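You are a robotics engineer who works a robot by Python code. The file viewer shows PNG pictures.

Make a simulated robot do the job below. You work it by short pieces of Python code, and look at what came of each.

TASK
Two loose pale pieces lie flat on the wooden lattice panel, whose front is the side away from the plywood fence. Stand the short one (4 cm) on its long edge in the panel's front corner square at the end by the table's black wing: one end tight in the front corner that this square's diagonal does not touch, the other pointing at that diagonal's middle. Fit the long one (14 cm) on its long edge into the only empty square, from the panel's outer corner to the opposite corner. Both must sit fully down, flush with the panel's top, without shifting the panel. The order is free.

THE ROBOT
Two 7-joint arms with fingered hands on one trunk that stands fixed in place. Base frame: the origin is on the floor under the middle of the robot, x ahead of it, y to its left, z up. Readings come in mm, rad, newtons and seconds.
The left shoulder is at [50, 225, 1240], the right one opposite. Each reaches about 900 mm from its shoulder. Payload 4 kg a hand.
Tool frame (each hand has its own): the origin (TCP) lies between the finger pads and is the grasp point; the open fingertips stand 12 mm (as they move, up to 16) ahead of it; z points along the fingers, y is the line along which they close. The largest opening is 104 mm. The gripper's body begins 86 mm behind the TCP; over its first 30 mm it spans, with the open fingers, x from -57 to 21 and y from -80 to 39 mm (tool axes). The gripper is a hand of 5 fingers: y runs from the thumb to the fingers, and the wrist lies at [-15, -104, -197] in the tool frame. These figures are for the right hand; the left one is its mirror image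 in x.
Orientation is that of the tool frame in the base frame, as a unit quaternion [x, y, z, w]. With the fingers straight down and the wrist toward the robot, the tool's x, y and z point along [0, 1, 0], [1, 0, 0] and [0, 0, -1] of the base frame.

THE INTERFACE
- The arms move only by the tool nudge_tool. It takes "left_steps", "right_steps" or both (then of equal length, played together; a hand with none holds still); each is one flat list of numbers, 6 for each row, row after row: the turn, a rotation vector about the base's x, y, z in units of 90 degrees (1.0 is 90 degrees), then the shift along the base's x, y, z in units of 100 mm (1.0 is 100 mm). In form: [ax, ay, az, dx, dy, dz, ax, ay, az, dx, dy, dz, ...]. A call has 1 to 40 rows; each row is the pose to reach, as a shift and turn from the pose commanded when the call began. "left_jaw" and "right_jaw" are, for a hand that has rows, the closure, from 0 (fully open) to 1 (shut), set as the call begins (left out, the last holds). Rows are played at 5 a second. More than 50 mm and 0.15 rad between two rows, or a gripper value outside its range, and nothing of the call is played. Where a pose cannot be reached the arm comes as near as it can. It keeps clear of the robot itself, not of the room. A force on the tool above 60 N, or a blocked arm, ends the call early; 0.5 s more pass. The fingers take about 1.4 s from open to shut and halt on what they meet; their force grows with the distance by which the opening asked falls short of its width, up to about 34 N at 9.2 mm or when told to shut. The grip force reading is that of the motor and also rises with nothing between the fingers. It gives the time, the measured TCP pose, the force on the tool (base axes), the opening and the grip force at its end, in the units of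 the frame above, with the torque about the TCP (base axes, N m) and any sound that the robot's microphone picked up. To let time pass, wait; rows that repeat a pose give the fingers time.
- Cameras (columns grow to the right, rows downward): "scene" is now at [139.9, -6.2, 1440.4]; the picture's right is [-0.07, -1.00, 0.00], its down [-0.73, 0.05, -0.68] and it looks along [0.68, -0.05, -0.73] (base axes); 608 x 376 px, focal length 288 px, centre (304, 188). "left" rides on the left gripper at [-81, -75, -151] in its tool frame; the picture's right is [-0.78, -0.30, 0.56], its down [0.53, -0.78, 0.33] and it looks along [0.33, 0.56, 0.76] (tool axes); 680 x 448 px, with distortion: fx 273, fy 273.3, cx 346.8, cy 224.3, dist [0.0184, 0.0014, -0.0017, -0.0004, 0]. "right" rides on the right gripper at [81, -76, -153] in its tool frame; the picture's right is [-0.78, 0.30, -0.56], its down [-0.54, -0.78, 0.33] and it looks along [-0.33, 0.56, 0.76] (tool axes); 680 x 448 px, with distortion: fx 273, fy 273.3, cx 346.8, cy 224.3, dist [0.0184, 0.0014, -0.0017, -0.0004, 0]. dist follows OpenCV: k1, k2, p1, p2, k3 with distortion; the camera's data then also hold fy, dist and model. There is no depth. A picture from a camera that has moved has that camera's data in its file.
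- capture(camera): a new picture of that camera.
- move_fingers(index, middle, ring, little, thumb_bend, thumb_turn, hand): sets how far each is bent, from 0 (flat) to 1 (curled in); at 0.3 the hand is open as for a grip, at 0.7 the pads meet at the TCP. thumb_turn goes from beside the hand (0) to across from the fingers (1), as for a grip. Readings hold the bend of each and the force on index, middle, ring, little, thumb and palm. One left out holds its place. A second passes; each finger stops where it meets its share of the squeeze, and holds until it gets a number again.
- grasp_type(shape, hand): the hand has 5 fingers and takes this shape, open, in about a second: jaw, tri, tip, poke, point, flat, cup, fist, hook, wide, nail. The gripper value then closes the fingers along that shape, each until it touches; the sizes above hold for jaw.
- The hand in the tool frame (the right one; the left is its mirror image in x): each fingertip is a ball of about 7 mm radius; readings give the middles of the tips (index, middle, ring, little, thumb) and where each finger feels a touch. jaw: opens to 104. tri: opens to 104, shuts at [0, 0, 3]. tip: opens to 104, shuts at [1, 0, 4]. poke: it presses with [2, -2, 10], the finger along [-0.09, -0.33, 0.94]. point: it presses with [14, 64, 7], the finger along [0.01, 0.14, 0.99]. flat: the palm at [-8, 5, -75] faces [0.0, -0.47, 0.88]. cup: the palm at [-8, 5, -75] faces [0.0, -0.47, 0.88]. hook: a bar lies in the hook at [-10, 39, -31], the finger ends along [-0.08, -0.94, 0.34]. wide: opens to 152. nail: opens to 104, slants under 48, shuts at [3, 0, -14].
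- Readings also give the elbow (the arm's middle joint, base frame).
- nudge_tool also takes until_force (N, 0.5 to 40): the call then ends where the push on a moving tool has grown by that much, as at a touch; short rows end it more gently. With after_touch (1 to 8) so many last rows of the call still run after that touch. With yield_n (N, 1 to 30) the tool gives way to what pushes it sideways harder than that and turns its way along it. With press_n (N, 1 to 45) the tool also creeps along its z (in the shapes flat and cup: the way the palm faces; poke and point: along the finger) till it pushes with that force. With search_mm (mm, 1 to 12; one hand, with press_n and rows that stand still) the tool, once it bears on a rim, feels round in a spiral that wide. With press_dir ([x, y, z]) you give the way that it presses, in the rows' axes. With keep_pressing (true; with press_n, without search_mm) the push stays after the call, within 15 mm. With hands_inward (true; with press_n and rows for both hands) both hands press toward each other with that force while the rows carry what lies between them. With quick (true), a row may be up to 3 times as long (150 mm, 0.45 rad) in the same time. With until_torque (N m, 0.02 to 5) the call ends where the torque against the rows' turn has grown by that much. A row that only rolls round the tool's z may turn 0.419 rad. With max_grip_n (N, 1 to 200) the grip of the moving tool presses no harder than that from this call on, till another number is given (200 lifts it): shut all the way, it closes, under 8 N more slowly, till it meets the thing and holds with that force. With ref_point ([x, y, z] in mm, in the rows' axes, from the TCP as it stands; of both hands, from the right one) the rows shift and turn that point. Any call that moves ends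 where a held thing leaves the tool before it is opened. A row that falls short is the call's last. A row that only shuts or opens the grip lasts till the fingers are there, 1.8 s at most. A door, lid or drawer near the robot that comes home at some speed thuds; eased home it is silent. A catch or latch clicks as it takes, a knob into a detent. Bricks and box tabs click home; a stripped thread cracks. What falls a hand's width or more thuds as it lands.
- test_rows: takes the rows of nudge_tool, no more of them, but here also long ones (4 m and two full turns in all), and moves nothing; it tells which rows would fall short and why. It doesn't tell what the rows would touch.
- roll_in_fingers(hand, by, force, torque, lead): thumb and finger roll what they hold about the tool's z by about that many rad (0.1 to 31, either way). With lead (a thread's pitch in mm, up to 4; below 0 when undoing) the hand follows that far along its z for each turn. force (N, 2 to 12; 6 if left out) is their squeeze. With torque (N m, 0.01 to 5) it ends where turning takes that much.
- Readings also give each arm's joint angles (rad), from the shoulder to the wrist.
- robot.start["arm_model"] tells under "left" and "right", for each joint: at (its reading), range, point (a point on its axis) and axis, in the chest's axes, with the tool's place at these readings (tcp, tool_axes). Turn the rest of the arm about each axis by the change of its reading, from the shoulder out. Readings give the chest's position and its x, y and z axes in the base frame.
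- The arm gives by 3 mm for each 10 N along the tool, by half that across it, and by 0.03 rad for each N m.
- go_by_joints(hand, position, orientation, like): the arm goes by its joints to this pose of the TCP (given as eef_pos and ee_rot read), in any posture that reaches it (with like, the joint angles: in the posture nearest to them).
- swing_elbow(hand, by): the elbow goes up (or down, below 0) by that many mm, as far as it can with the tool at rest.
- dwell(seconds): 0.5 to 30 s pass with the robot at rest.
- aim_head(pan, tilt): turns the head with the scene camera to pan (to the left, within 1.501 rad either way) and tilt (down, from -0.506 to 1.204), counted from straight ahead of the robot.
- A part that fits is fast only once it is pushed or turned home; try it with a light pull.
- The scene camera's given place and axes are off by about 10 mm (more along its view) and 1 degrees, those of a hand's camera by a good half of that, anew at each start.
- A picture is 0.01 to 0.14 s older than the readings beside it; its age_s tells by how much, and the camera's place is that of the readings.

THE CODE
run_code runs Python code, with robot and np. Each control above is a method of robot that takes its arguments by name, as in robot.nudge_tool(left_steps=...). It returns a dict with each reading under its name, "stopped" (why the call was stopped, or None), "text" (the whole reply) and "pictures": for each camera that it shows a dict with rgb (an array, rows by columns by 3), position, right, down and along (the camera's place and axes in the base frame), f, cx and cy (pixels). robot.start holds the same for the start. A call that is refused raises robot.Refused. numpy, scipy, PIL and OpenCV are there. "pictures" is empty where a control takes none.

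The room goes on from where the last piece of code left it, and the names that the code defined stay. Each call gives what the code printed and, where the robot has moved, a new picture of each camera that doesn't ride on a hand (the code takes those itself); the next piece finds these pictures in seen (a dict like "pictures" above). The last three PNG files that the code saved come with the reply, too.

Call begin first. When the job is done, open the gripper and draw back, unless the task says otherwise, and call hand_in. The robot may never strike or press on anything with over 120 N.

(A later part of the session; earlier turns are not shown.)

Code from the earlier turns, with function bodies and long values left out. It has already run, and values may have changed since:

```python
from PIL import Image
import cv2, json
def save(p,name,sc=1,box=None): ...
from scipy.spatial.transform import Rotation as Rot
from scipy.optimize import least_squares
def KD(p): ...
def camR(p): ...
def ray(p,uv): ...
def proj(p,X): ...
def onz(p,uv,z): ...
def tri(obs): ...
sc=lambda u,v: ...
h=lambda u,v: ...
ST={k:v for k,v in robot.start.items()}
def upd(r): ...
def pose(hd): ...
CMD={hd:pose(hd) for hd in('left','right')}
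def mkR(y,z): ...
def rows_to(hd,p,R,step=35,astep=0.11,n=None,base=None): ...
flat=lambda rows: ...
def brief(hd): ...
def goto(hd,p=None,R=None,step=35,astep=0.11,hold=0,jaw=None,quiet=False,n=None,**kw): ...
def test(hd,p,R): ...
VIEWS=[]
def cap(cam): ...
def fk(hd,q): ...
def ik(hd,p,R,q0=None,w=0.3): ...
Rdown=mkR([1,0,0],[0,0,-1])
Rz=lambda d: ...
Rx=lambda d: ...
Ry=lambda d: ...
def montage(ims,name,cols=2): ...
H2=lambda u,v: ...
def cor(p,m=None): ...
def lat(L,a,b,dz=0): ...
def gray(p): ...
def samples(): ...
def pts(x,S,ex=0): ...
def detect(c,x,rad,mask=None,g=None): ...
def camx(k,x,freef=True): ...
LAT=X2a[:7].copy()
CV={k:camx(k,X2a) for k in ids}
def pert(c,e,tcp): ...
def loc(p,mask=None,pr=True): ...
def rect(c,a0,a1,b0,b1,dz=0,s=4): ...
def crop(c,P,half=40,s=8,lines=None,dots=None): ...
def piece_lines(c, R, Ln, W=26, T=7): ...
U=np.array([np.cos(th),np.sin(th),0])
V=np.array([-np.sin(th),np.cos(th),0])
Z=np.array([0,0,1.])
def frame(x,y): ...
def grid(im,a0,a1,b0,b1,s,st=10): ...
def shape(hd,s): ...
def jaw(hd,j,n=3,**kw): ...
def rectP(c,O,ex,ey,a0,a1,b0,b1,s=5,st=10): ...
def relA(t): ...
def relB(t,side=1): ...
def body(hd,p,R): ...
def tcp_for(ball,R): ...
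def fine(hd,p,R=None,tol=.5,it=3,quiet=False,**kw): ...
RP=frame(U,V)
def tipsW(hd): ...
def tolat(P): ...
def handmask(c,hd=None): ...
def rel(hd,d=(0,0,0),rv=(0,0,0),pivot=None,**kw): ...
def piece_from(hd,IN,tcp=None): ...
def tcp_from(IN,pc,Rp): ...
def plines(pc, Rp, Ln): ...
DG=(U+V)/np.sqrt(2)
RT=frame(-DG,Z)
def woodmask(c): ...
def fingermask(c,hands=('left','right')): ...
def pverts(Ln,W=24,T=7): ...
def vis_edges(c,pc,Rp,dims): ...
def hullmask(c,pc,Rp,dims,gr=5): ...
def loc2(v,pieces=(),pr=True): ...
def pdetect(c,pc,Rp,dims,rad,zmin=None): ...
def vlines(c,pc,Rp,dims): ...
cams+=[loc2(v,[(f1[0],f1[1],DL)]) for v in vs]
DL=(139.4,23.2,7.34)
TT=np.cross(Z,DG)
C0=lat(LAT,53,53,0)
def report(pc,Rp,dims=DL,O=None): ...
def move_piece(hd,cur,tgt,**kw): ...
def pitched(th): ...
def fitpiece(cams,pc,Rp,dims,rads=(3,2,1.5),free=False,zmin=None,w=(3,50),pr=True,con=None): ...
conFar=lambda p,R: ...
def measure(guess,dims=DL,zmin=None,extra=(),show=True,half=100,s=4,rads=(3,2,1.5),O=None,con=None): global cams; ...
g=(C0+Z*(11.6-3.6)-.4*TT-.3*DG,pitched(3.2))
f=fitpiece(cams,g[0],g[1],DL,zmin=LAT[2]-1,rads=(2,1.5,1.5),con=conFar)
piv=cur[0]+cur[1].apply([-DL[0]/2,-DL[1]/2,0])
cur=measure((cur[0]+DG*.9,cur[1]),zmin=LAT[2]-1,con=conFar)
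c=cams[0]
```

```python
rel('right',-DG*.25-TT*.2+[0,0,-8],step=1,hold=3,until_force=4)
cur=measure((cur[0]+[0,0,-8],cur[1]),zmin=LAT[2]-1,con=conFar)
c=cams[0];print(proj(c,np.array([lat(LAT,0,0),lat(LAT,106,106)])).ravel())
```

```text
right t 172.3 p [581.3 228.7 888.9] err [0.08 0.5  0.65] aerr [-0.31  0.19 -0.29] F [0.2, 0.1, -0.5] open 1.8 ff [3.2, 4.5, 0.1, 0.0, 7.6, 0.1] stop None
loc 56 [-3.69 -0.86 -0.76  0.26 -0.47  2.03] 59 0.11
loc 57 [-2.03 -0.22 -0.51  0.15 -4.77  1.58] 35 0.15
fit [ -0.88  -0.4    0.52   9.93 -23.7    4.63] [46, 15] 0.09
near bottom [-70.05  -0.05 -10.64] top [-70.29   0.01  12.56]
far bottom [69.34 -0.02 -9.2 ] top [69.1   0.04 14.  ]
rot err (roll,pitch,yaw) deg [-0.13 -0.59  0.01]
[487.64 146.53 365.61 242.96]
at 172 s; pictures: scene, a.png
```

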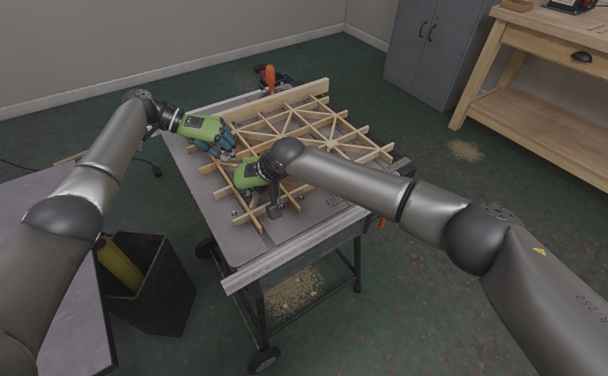

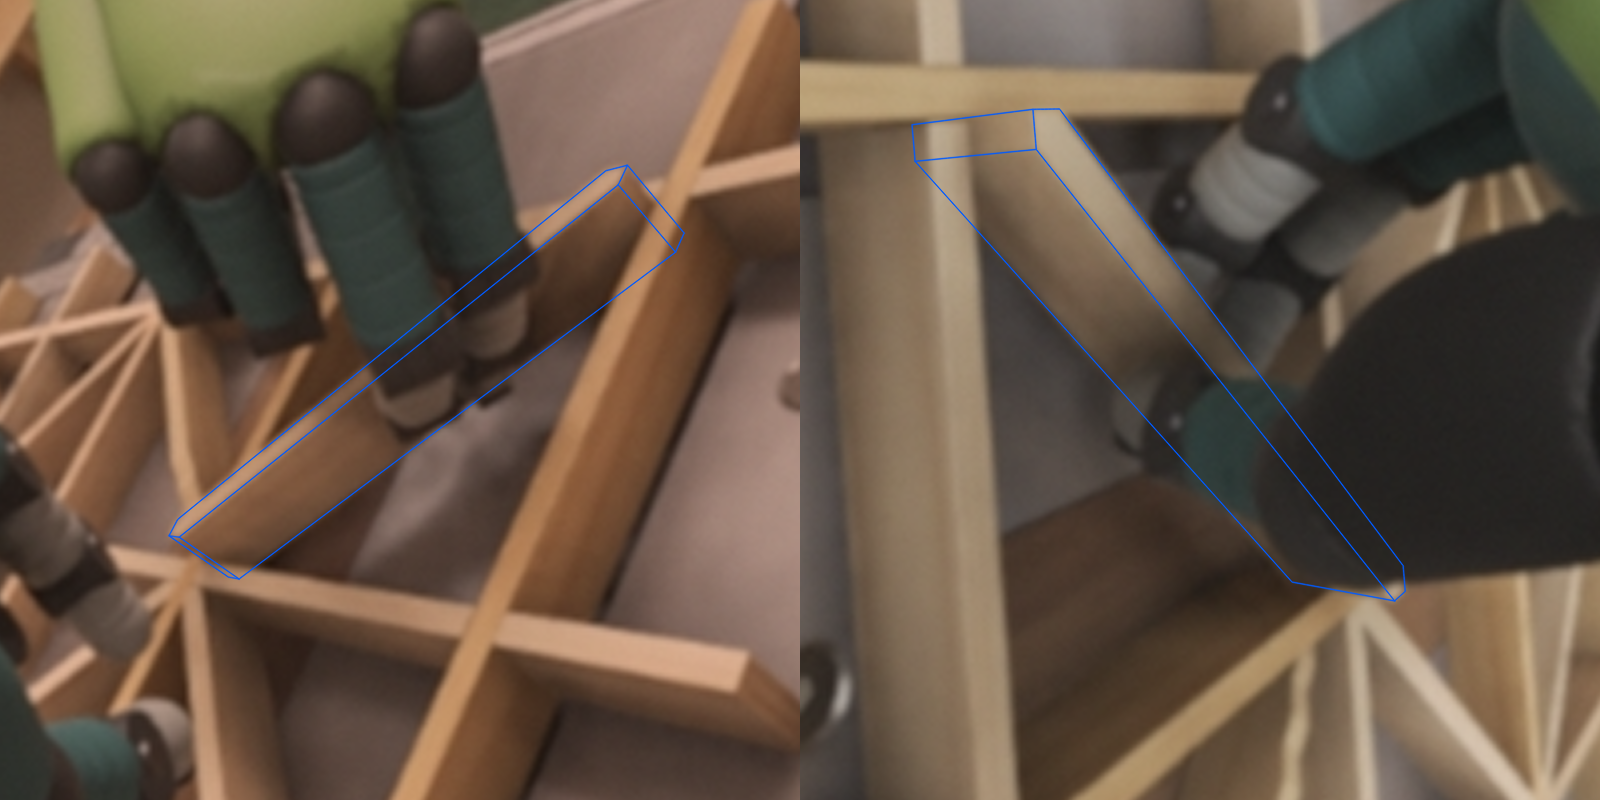

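```python
REF=CV[42]
def panel_shift(c,ref=None):
    ref=ref or REF
    P=np.array([lat(LAT,a_,b_) for a_,b_ in[(0,0),(106,106),(212,0),(318,0),(212,106)]])
    Q=np.array([onz(ref,uv,LAT[2]) for uv in proj(c,P)])
    return (Q-P)[:,:2]
for k in(44,46,48,50,52,54,56):print(k,panel_shift(CV[k]).ravel(), VIEWS[k]['poses']['left'][0])
for k in(43,45,47,49,51,53,55,57):print(k,CV[k]['tcp'][0],VIEWS[k]['poses']['right'][0])
# table features (washers) as independent check
A=VIEWS[42]['rgb'];B=VIEWS[56]['rgb']
d=np.clip(128+3*(B.astype(int)-A.astype(int)),0,255).astype(np.uint8)
Image.fromarray(cv2.resize(d,None,fx=2,fy=2)).save('a.png')
```

```text
44 [ 0.07 -0.05  0.06 -0.09  0.09 -0.12  0.13 -0.19  0.1  -0.13] [641.3 318.1 938.3]
46 [ 0.08 -0.03  0.06 -0.06  0.08 -0.07  0.11 -0.11  0.08 -0.08] [641.3 318.  938.3]
48 [0.36 0.04 0.24 0.07 0.3  0.06 0.31 0.03 0.22 0.09] [641.3 318.1 938.3]
50 [ 0.54  0.02  0.43  0.11  0.54 -0.    0.57 -0.05  0.42  0.14] [641.3 318.  938.3]
52 [0.52 0.11 0.41 0.19 0.49 0.12 0.51 0.1  0.38 0.22] [641.3 318.  938.3]
54 [0.54 0.06 0.44 0.13 0.52 0.04 0.53 0.   0.41 0.15] [641.3 318.1 938.3]
56 [1.87 0.67 1.87 0.59 1.61 0.45 1.4  0.42 1.64 0.54] [641.3 318.1 938.3]
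43 [578.23 226.38 907.18] [579.  228.3 907.6]
45 [577.81 226.48 899.06] [579.3 228.3 899.7]
47 [579.22 228.1  900.52] [579.8 229.2 901. ]
49 [579.88 227.32 899.07] [580.7 228.1 899.8]
51 [579.07 227.07 895.78] [579.3 228.  896.7]
53 [576.64 227.94 895.81] [578.9 228.4 896.9]
55 [579.22 226.98 896.29] [580.8 228.  896.7]
57 [579.27 228.48 888.39] [581.3 228.7 888.9]
at 172 s; pictures: a.png
```

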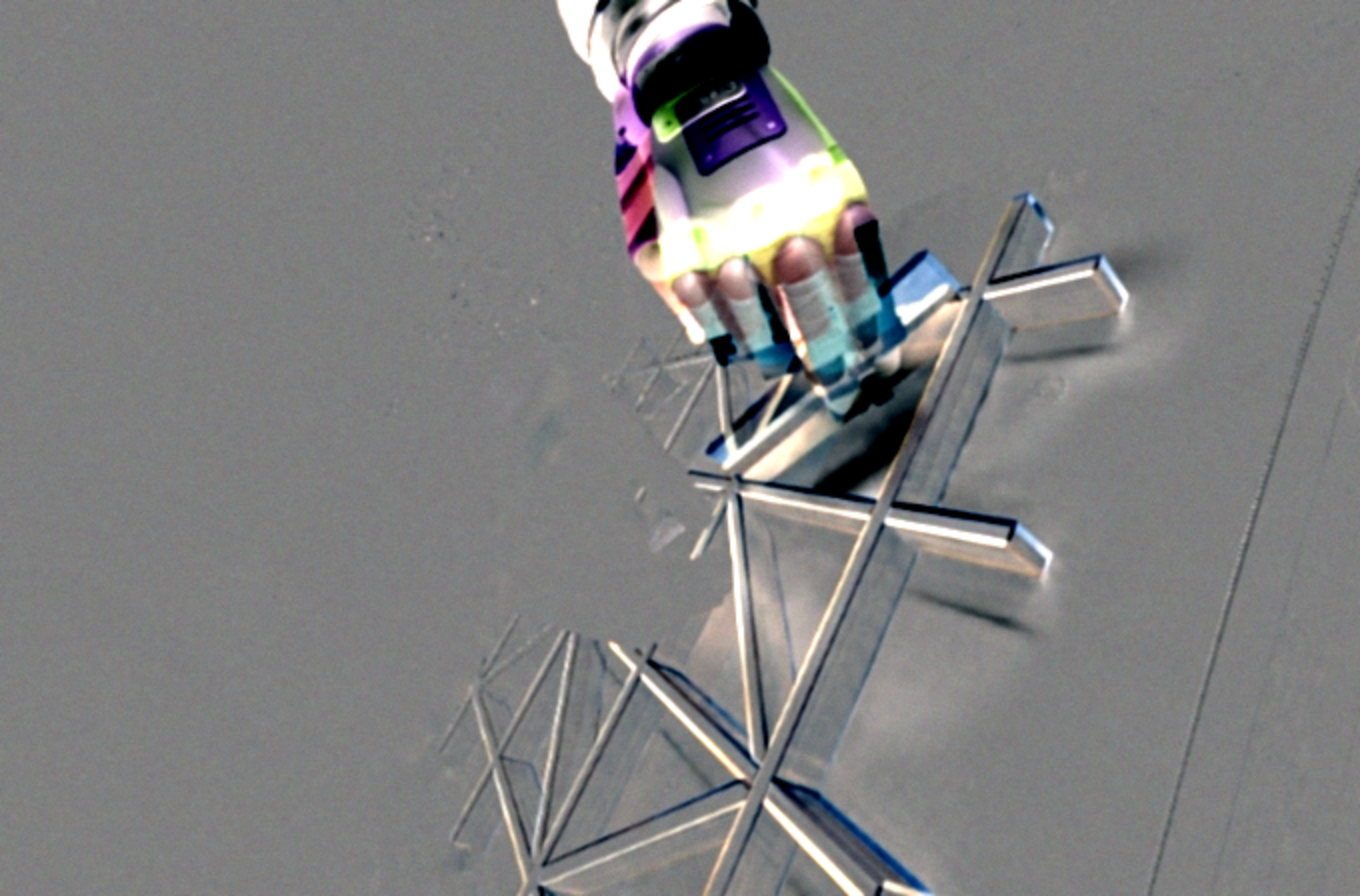

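```python
def pshift():
    global cl_
    cl_=loc2(cap('left'),[(cur[0],cur[1],DL)],pr=False); sft=panel_shift(cl_); print('panel',sft.ravel()); return sft[:2].mean(0)
sh=np.array([1.87,.63])
for dz in(0,-4,-4):
    rel('right',np.r_[-sh*(1.0 if dz==0 else .9),dz],n=5,hold=2,until_force=4); cur=(cur[0]+[0,0,dz],cur[1])
    sh=pshift()
cur=measure(cur,zmin=LAT[2]-1,con=conFar)
```

```text
right t 173.9 p [580.  229.7 889.6] err [0.65 2.13 1.35] aerr [-0.31  0.19 -0.29] F [0.3, 0.3, -0.1] open 1.8 ff [3.3, 4.5, 0.1, 0.0, 7.7, 0.0] stop None
panel [ 0.49  0.19  0.65 -0.09  0.38 -0.04  0.3  -0.14  0.62 -0.25]
right t 175.5 p [579.2 227.2 885. ] err [ 0.36 -0.33  0.75] aerr [-0.31  0.19 -0.29] F [2.5, -0.5, 0.6] open 1.9 ff [3.4, 4.4, 0.0, 0.1, 7.6, 0.0] stop None
panel [-1.1  -0.52 -0.74 -1.11 -0.73 -1.41 -0.26 -2.16 -0.25 -1.68]
right t 177.1 p [579.5 228.5 882.8] err [-0.17  0.24  2.55] aerr [-0.31  0.19 -0.29] F [-0.5, -0.8, 0.1] open 1.3 ff [3.7, 3.8, 0.0, 0.0, 7.6, 0.1] stop None
panel [-0.43  0.02 -0.31 -0.5  -0.3  -0.72  0.03 -1.36  0.01 -0.95]
loc 61 [-1.    0.21 -0.91  0.1   3.15 -0.04] 55 0.14
loc 62 [-0.31 -0.75 -0.07  0.51 -1.34  0.47] 30 0.13
fit [  1.1    0.32  -0.23 -30.57  10.19  -2.01] [40, 9] 0.06
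near bottom [-69.07   0.05 -18.17] top [-69.08   0.81   5.01]
far bottom [ 70.33  -0.18 -18.11] top [70.32  0.59  5.07]
rot err (roll,pitch,yaw) deg [-1.89 -0.02 -0.09]
at 177 s; pictures: scene, a.png
```

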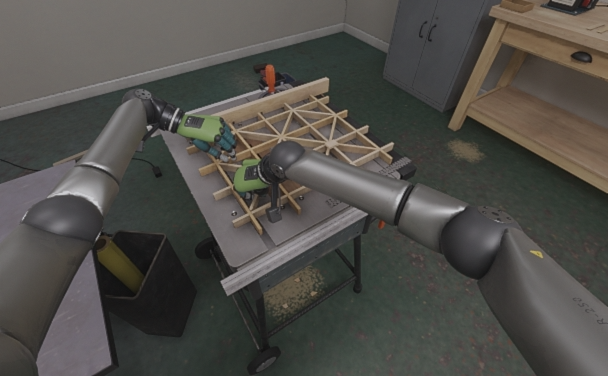

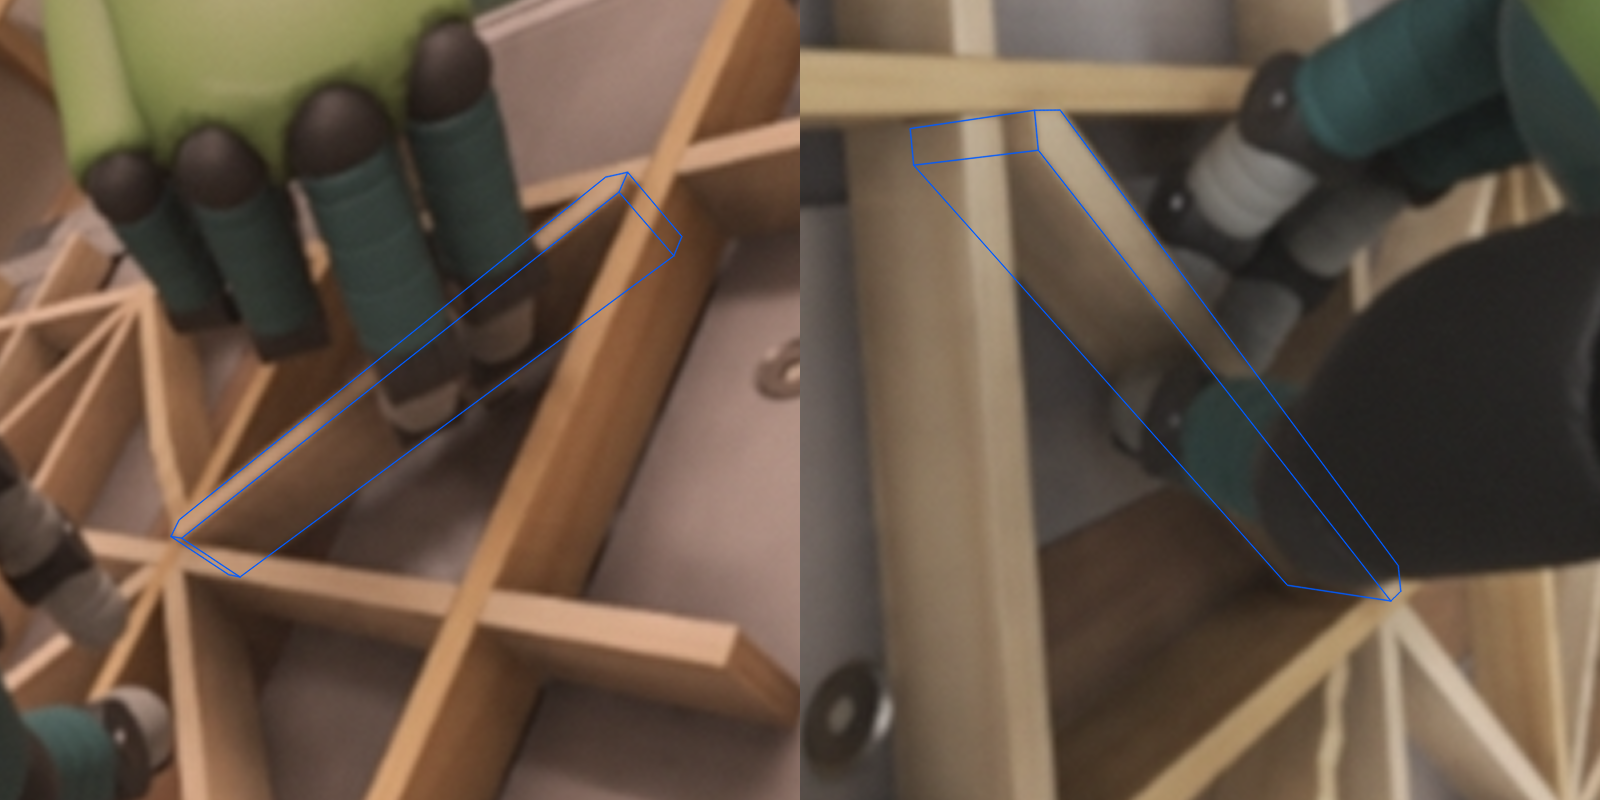

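```python
r=jaw('right',.86,4); brief('right'); print(r['text'][-300:])
sh=pshift()
rel('right',[0,0,30],step=4,hold=1)
rel('right',[-20,-30,30],step=15,hold=1)
cur=measure((C0-Z*11.6,RT),zmin=LAT[2]-1,con=conFar,show=False)
print(panel_shift(cams[0]).ravel())
montage([crop(c,C0,100,4) for c in cams[:2]],'a.png')
```

```text
right t 178.9 p [579.6 228.6 882.9] err [-0.07  0.34  2.65] aerr [-0.31  0.19 -0.29] F [0.1, 0.2, 0.1] open 14.8 ff [0.0, 0.0, 0.1, 0.1, 0.0, 0.1] stop None
ht_joint angles: [1.185, -0.115, -1.501, 1.033, 1.148, -0.75, -0.602]
right_elbow: [371.8, -165.9, 1110.9]
right joints allow a turn about the tool's z of: [1.396, -0.524]
chest position: [0.1, 0.6, 1240.2]
chest axes: [[1.0, 0.0, 0.0], [0.0, 1.0, 0.0], [0.0, 0.0, 1.0]]
head pan, tilt: [0.201, 0.85]
panel [-0.4  -0.02 -0.3  -0.57 -0.28 -0.79  0.07 -1.47  0.04 -1.04]
right t 180.8 p [579.4 228.7 911.2] err [-0.27  0.44  0.95] aerr [-0.31  0.19 -0.29] F [0.8, -0.3, -0.1] open 14.8 ff [0.0, 0.1, 0.1, 0.0, 0.0, 0.1] stop None
right t 182.0 p [559.4 199.5 942.4] err [-0.27  1.24  2.15] aerr [-0.2   0.08 -0.26] F [0.1, -0.5, 0.2] open 14.9 ff [0.0, 0.1, 0.1, 0.1, 0.0, 0.0] stop None
loc 64 [-0.97  0.04 -0.93 -0.01  2.7   0.08] 62 0.11
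loc 65 [-1.28 -1.36  0.03  0.32  0.32 -0.09] 55 0.1
fit [ -0.07   0.19   0.06 -17.98   1.52  -1.71] [62, 35] 0.11
near bottom [-69.79   0.1  -23.04] top [-69.75   0.52   0.16]
far bottom [ 69.61  -0.14 -23.23] top [69.65  0.28 -0.03]
rot err (roll,pitch,yaw) deg [-1.03  0.08 -0.1 ]
[-0.38  0.3  -0.36 -0.14 -0.42 -0.09 -0.25 -0.48 -0.18 -0.42]
at 182 s; pictures: scene, a.png
```

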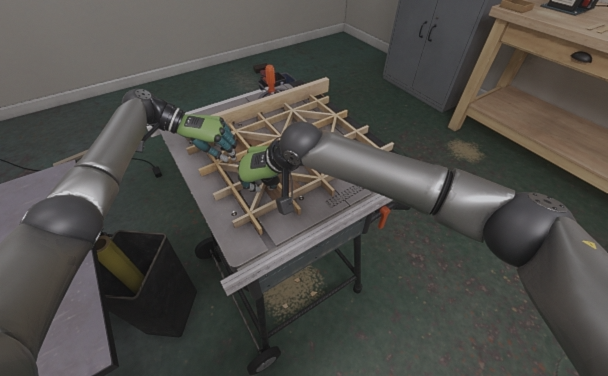

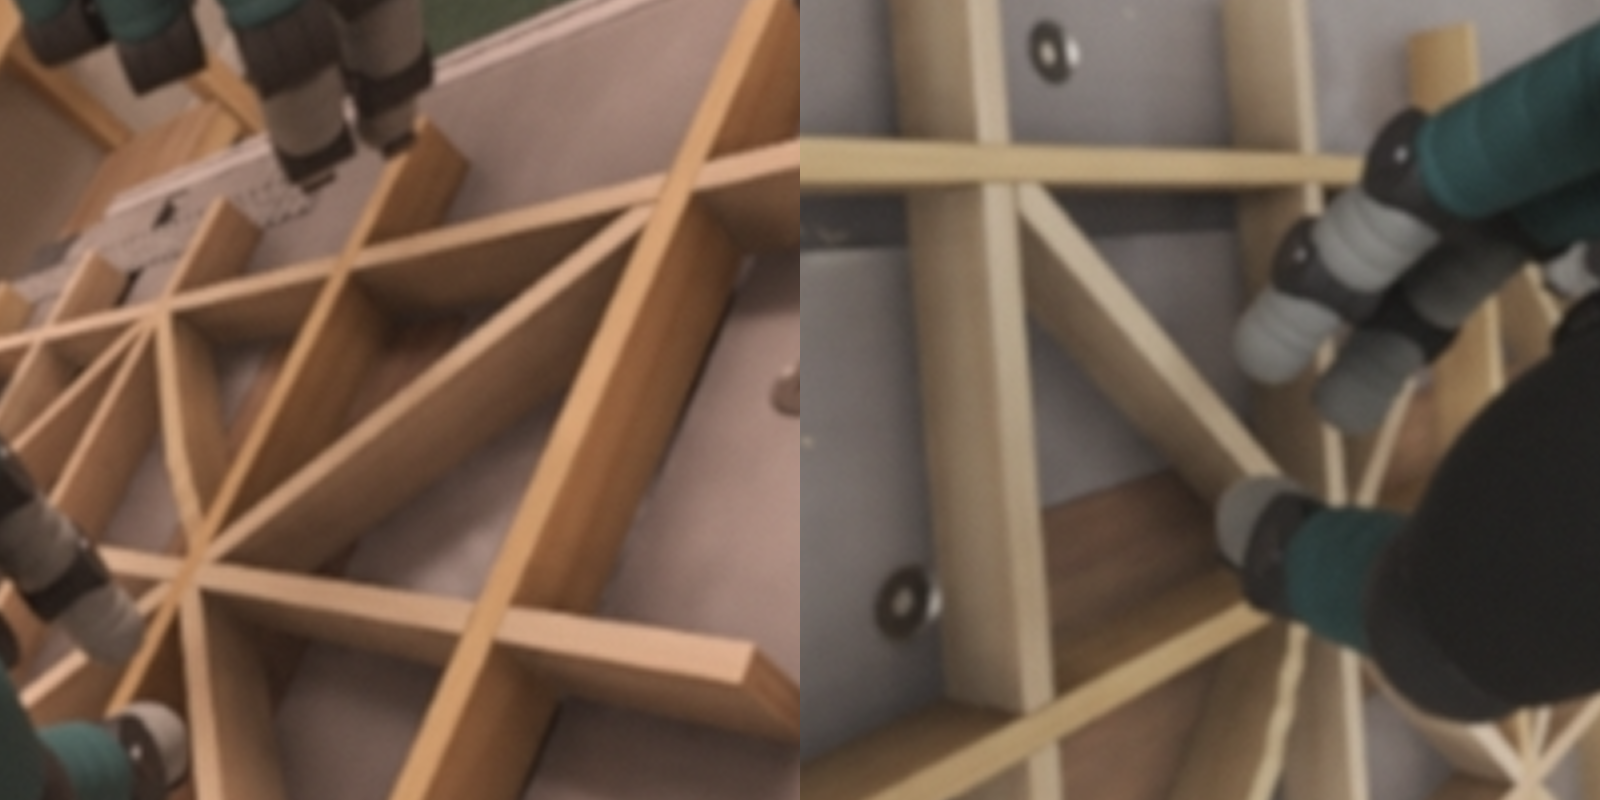

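```python
goto('right',[520,60,1020],Rz(70)*Ry(-5)*Rdown,step=30)
goto('right',[520,-150,1040],Rz(40)*Rdown,step=30); shape('right','tip'); jaw('right',.8,3)
DS=(40.4,23.2,7.34)
RA_S=Rot.from_rotvec(U*np.radians(8))*RP*relA(22)
ballS=lat(LAT,307,93.7,5.8)
pS=tcp_for(ballS,RA_S)
print(tolat(pS+RA_S.apply([[0,18.5,4.3],[0,-19,2.8]])))
print(ik('left',pS,RA_S))
goto('left',[640,280,1000],Rz(10)*Ry(-15)*Rdown,step=30)
jaw('left',.7,3)
print(test('left',pS+[0,0,30],RA_S)[:80]);print(test('left',pS,RA_S)[:80])
```

```text
right t 183.6 p [ 518.3   61.4 1020.4] err [-1.7  1.4  0.4] aerr [-0.16  0.34 -0.29] F [-0.6, 0.8, 0.4] open 14.9 ff [0.0, 0.1, 0.0, 0.0, 0.0, 0.1] stop None
right t 185.6 p [ 519.2 -150.  1042.5] err [-0.8  0.   2.5] aerr [-0.06  0.15 -0.05] F [0.6, -0.4, -0.3] open 14.9 ff [0.0, 0.0, 0.0, 0.0, 0.0, 0.0] stop None
[[307.26 112.11   7.73]
 [306.7   74.78   3.89]]
(array([ 0.99, -0.05, -0.7 ,  0.73, -0.17, -1.07,  1.55]), np.float64(0.003185693386645931), np.float64(0.3500210943438499))
left t 192.6 p [641.  280.1 998.2] err [ 1.   0.1 -1.8] aerr [-0.39 -0.05  0.43] F [0.3, 0.6, -1.1] open 9.5 ff [0.1, 0.1, 0.0, 0.0, 0.0, 0.0] stop None
every row is in reach
left fingertips at the last pose, as now bent (base frame)
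every row is in reach
left fingertips at the last pose, as now bent (base frame)
at 194 s; pictures: scene
```

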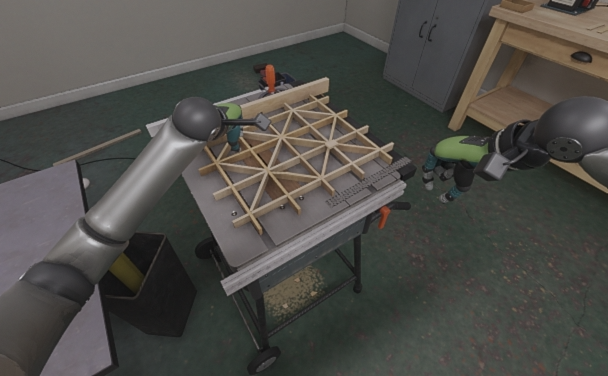

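```python
goto('left',pS+[0,0,70],RA_S,step=25,hold=1); v1=cap('left')
goto('left',pS+[0,0,25],RA_S,step=10,hold=2); v2=cap('left'); print(ST['left_joint angles'],ST['left_elbow'])
gS=(lat(LAT,316.5,93.7,3.67),RP)
cs=[loc2(v,[(gS[0],gS[1],DS)]) for v in(v1,v2)]
f=fitpiece(cs+[CV[k] for k in(4,5,7,9)],gS[0],gS[1],DS,free=True,rads=(2,1.5,1.5)); print(tolat(f[0]),f[2],np.degrees((f[1]*RP.inv()).as_rotvec()))
montage([crop(c,f[0],50,8,lines=vlines(c,*f)) for c in cs]+[crop(c,f[0],50,8) for c in cs],'a.png')
```

```text
left t 196.4 p [800.2  76.8 959.9] err [ 1.2   0.84 -2.1 ] aerr [ 0.03 -0.02  0.05] F [-0.2, -0.2, 0.1] open 30.6 ff [0.0, 0.0, 0.0, 0.0, 0.0, 0.1] stop None
left t 197.9 p [800.   76.1 915.1] err [ 1.    0.14 -1.9 ] aerr [-0.02 -0.12  0.05] F [-0.6, 0.3, -0.4] open 30.6 ff [0.0, 0.1, 0.0, 0.0, 0.0, 0.0] stop None
[1.026, -0.014, -0.78, 0.778, -0.082, -1.127, 1.562] [356.4, 206.2, 1069.0]
loc 66 [-0.96  1.74 -1.29  0.55  2.77  2.03] 76 0.14
loc 67 [-0.92  0.74  0.98  0.46  1.59  2.63] 80 0.14
fit [  0.16  -0.38   0.06 -25.67  13.95  -5.27  -1.48   1.07  -1.17] [17, 27, 25, 32, 22, 33] 0.18
[[316.88  93.55   3.73]] [38.92 24.27  6.17] [-1.47  0.8  -0.3 ]
at 198 s; pictures: scene, a.png
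```

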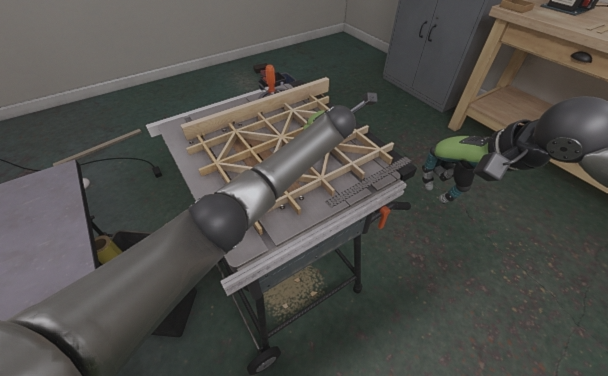

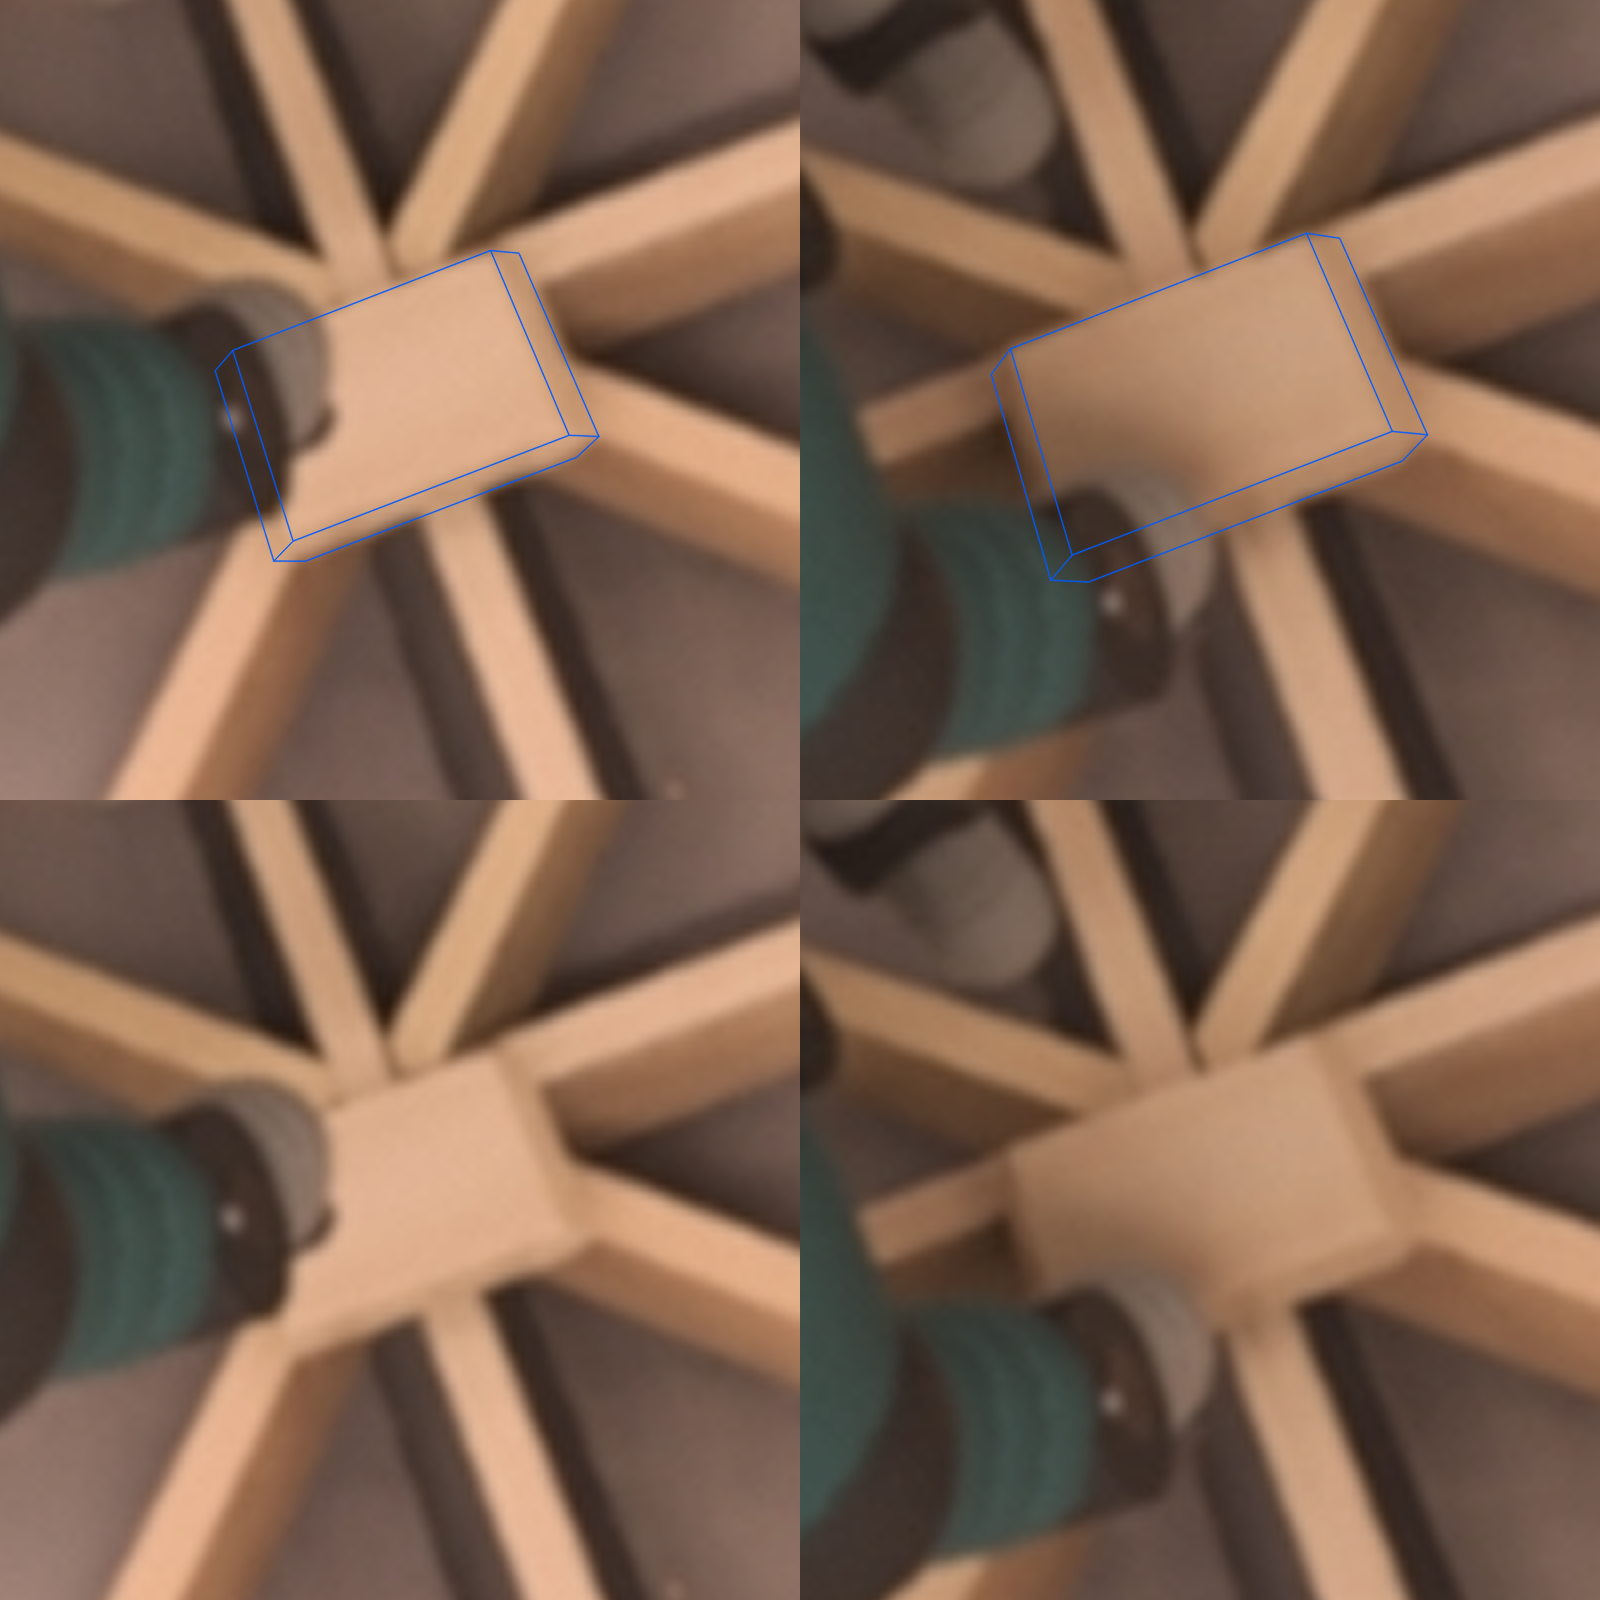

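```python
def tipsL(c,hd): p,R=c['tcp']; return tolat(p+R.apply(np.array(ST[hd+'_fingertips'])))[[0,4]]
def vstep(hd,c,p,R,**kw):
    """move so that the lattice-referenced TCP (from view c) goes to p,R"""
    p0,R0=c['tcp']; CMD[hd]=pose(hd); q0,Q0=CMD[hd]
    return goto(hd,q0+(p-p0),(R*R0.inv())*Q0,**kw)
c=cs[-1]
vstep('left',c,pS+[0,0,5],RA_S,step=4,hold=2,until_force=2.5)
c=loc2(cap('left'),[(gS[0],gS[1],DS)]);print(tipsL(c,'left'),c['tcp'][0]-pS)
vstep('left',c,pS+[0,0,0.2],RA_S,step=1.5,hold=3,until_force=2.5)
c=loc2(cap('left'),[(gS[0],gS[1],DS)]);print(tipsL(c,'left'),c['tcp'][0]-pS)
montage([crop(c,gS[0],50,8)],'a.png',1)
```

```text
left t 199.5 p [800.1  75.5 895. ] err [ 0.19  0.28 -1.02] aerr [-0.15  0.17  0.15] F [0.1, -0.6, -0.6] open 30.6 ff [0.1, 0.1, 0.0, 0.0, 0.0, 0.1] stop None
loc 68 [-0.99  0.88  0.14  2.29  0.52  2.26] 92 0.08
[[306.8  117.08  11.94]
 [307.1   72.64   5.53]] [0.11 0.42 3.14]
left t 200.7 p [799.6  75.1 892.1] err [-0.39  0.02  0.04] aerr [ 0.04  0.07 -0.32] F [0.7, -0.8, 0.0] open 30.6 ff [0.1, 0.0, 0.0, 0.0, 0.0, 0.1] stop None
loc 69 [-0.96 -0.36  0.36  1.46 -1.04  2.74] 91 0.09
[[307.81 115.58   9.3 ]
 [307.79  71.15   2.81]] [-0.36 -1.22  0.46]
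at 201 s; pictures: scene, a.png
```

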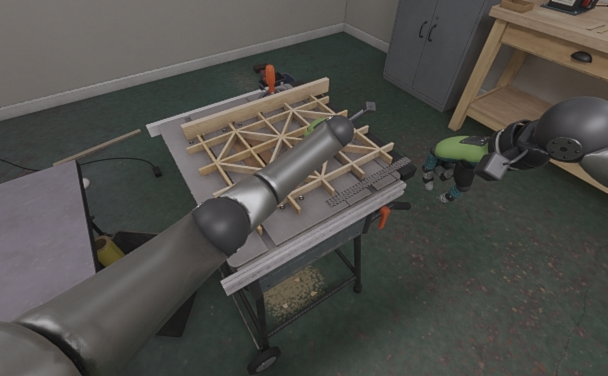

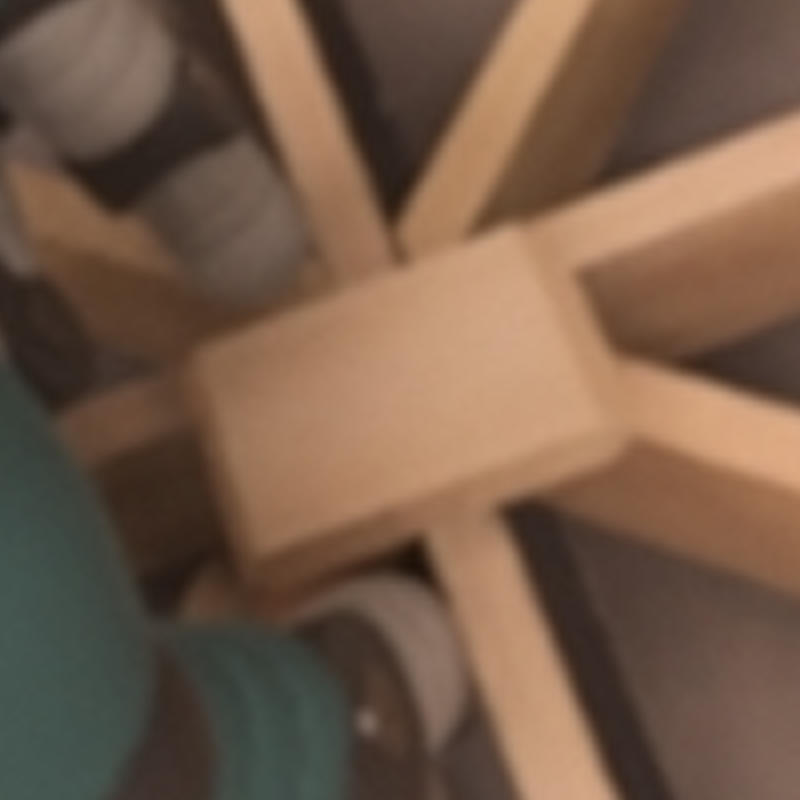

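```python
rel('left',-1.2*U+0.3*V-0.5*Z,rv=-U*2.5,n=3,hold=3,until_force=2.5)
c=loc2(cap('left'),[(gS[0],gS[1],DS)]);print(tipsL(c,'left'),ST['left_fingertips'])
montage([crop(c,gS[0],50,8)],'a.png',1)
```

```text
left t 202.6 p [798.9  74.6 893.6] err [-0.46 -1.54  2.04] aerr [ 0.08 -0.09 -0.38] F [0.4, -0.1, 0.9] open 30.5 ff [1.4, 0.0, 0.0, 0.1, 0.0, 0.0] stop stopped in row 6 (left hand): the force on the tool changed by as much as was asked; the commanded pose now lies on the row's line, as far along as the tool got
loc 70 [-0.11  1.    0.46  1.41  0.69  2.86] 102 0.12
[[307.32 116.26   9.92]
 [306.36  69.24   6.78]] [[0.0, 23.2, 3.8], [8.9, -4.3, -46.9], [25.8, -6.6, -54.7], [36.1, -8.5, -61.9], [0.1, -23.9, 2.2]]
at 203 s; pictures: scene, a.png
```

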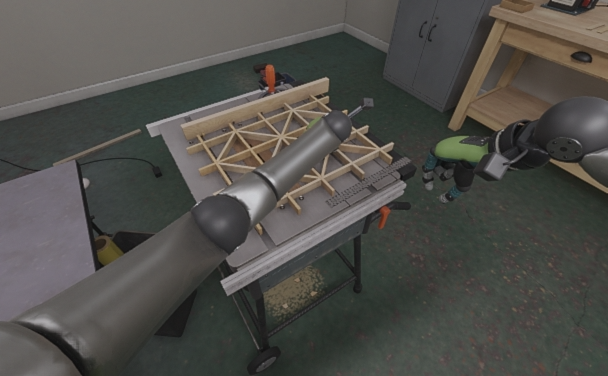

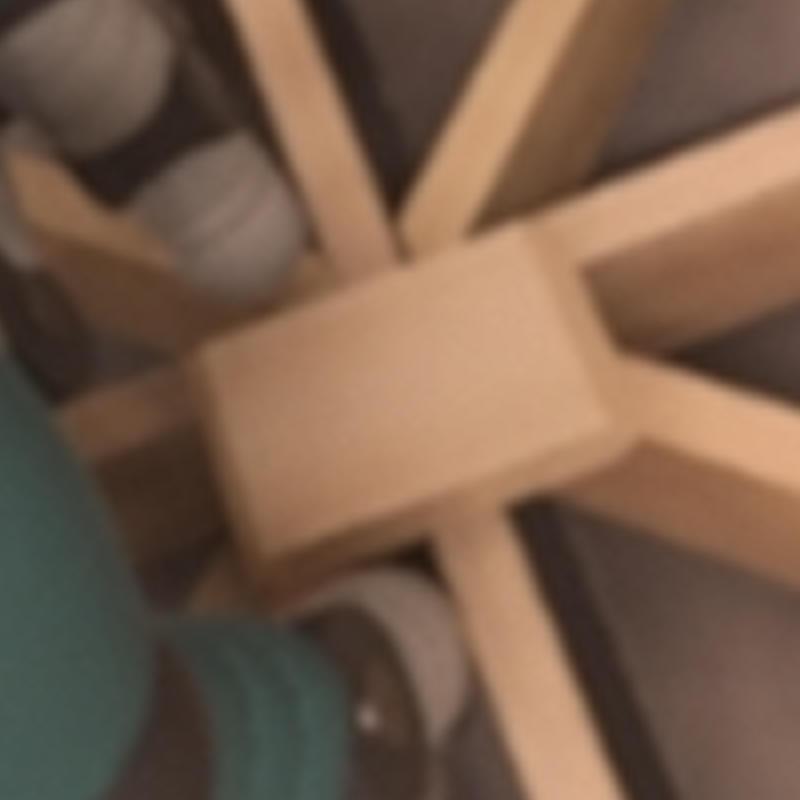

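```python
piv=tipsW('left')[0]
rel('left',0.6*Z+0.8*V,rv=U*3.5,pivot=piv,n=3,hold=2)
jaw('left',.74,3); brief('left')
c=loc2(cap('left'),[(gS[0],gS[1],DS)]);print(tipsL(c,'left'),ST['left_fingertips'])
def circ(c,hd,P,half,s,im,tcp=None):
    p,R=tcp or c['tcp']; u0,v0=np.round(proj(c,P)[0])
    for k in(0,4):
        Q=p+R.apply(c['tips'][hd][k]); uv=proj(c,Q)[0]; r_=7*c['f']/((Q-c['position'])@c['along'])
        cv2.circle(im,tuple(((uv-[u0-half,v0-half])*s).astype(int)),int(r_*s),(255,0,0),1)
    return im
montage([circ(c,'left',gS[0],50,8,crop(c,gS[0],50,8))],'a.png',1)
```

```text
left t 203.6 p [800.   76.2 892.6] err [ 0.55  1.06 -0.17] aerr [-0.06 -0.21 -0.03] F [-0.1, -0.3, -0.4] open 30.6 ff [0.1, 0.1, 0.0, 0.0, 0.0, 0.1] stop None
left t 204.4 p [800.2  76.2 892.9] err [0.75 1.06 0.13] aerr [-0.06 -0.21 -0.03] F [-0.2, -0.3, -0.3] open 26.5 ff [0.0, 0.0, 0.0, 0.1, 0.0, 0.1] stop None
loc 71 [-0.04 -0.35 -1.05  0.56  0.91  2.08] 104 0.1
[[308.02 114.91   8.5 ]
 [307.47  73.95   3.11]] [[0.2, 20.6, 4.0], [8.9, -4.3, -46.9], [25.8, -6.6, -54.7], [37.2, -7.8, -61.7], [0.0, -20.7, 2.8]]
at 204 s; pictures: scene, a.png
```

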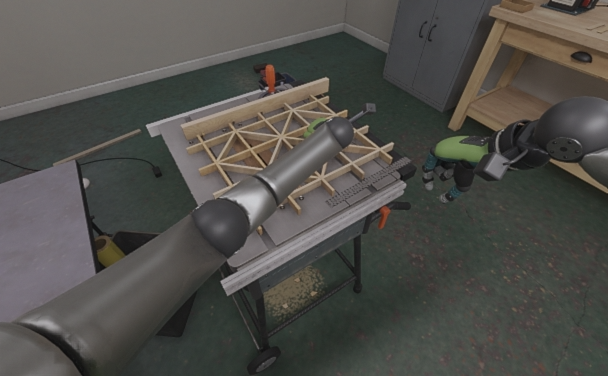

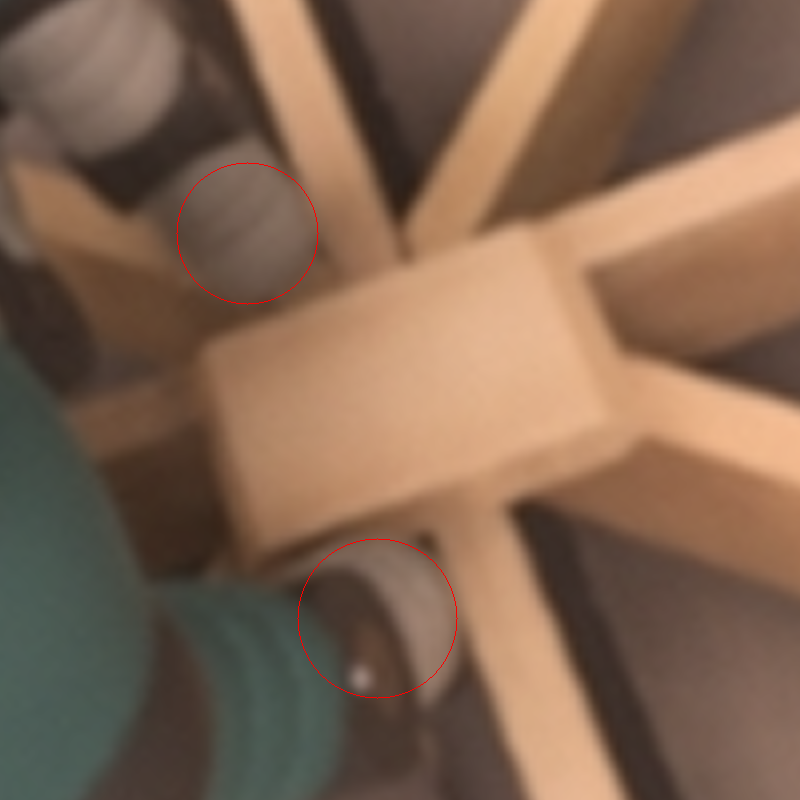

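```python
jaw('left',1.0,6,max_grip_n=5); brief('left'); print(ST['left_fingertips'])
c0=loc2(cap('left'),[(gS[0],gS[1],DS)]);print(tipsL(c0,'left'))
montage([circ(c0,'left',gS[0],50,8,crop(c0,gS[0],50,8))],'a.png',1)
```

```text
left t 206.2 p [800.1  76.2 893.1] err [0.65 1.06 0.33] aerr [-0.06 -0.21 -0.03] F [-0.5, 0.4, -0.5] open 20.0 ff [4.4, 0.0, 0.0, 0.1, 4.2, 0.0] stop None
[[-1.0, 16.1, 4.2], [8.1, -2.5, -55.7], [25.3, -5.7, -62.6], [35.9, -7.4, -68.6], [-0.7, -18.4, 3.0]]
loc 72 [-0.11 -0.38 -1.05  0.57  0.91  2.07] 104 0.1
[[309.07 110.28   8.25]
 [308.11  76.06   3.75]]
at 206 s; pictures: scene, a.png
```

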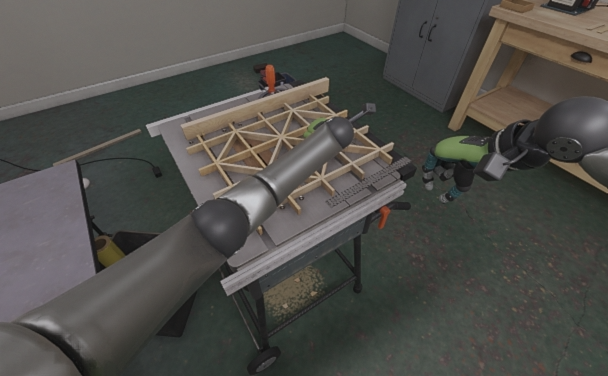

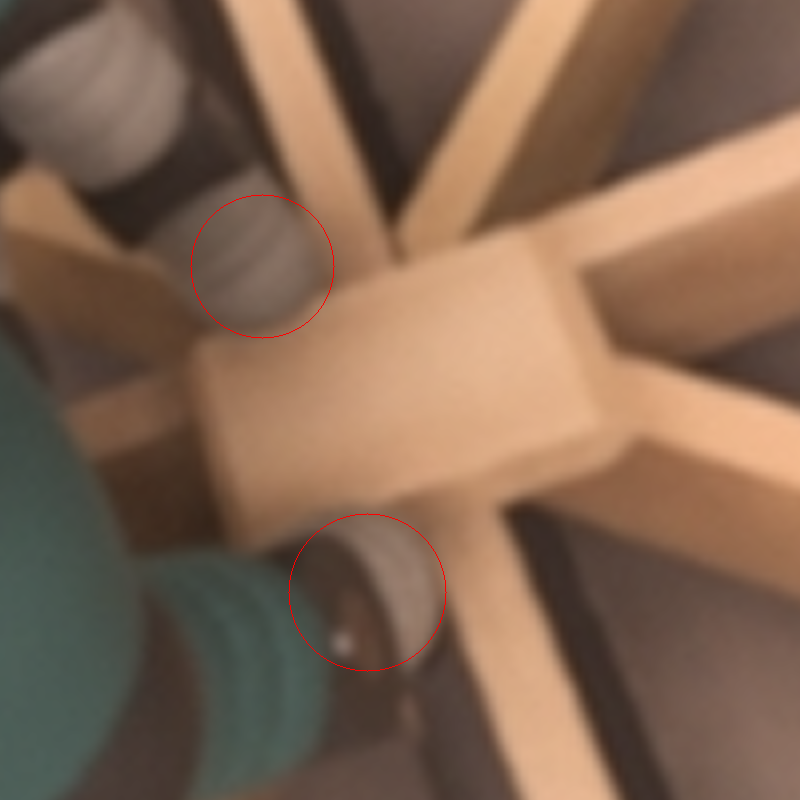

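```python
rel('left',[0,0,6],step=1.5,hold=3)
c1=loc2(cap('left'),[(gS[0]+[0,0,6],gS[1],DS)]);print(tipsL(c1,'left'))
montage([crop(cc,cc['tcp'][0]+10*U,50,8) for cc in(c0,c1)],'a.png')
```

```text
left t 207.7 p [801.4  76.  897.5] err [ 1.95  0.86 -1.27] aerr [-0.11 -0.06 -0.05] F [-0.7, -0.6, 0.1] open 19.7 ff [4.2, 0.0, 0.0, 0.1, 4.2, 0.0] stop None
loc 73 [-1.36  0.75 -0.4   0.22  2.28  4.35] 92 0.1
[[307.99 112.1   13.12]
 [307.51  76.74   8.86]]
at 208 s; pictures: scene, a.png
```

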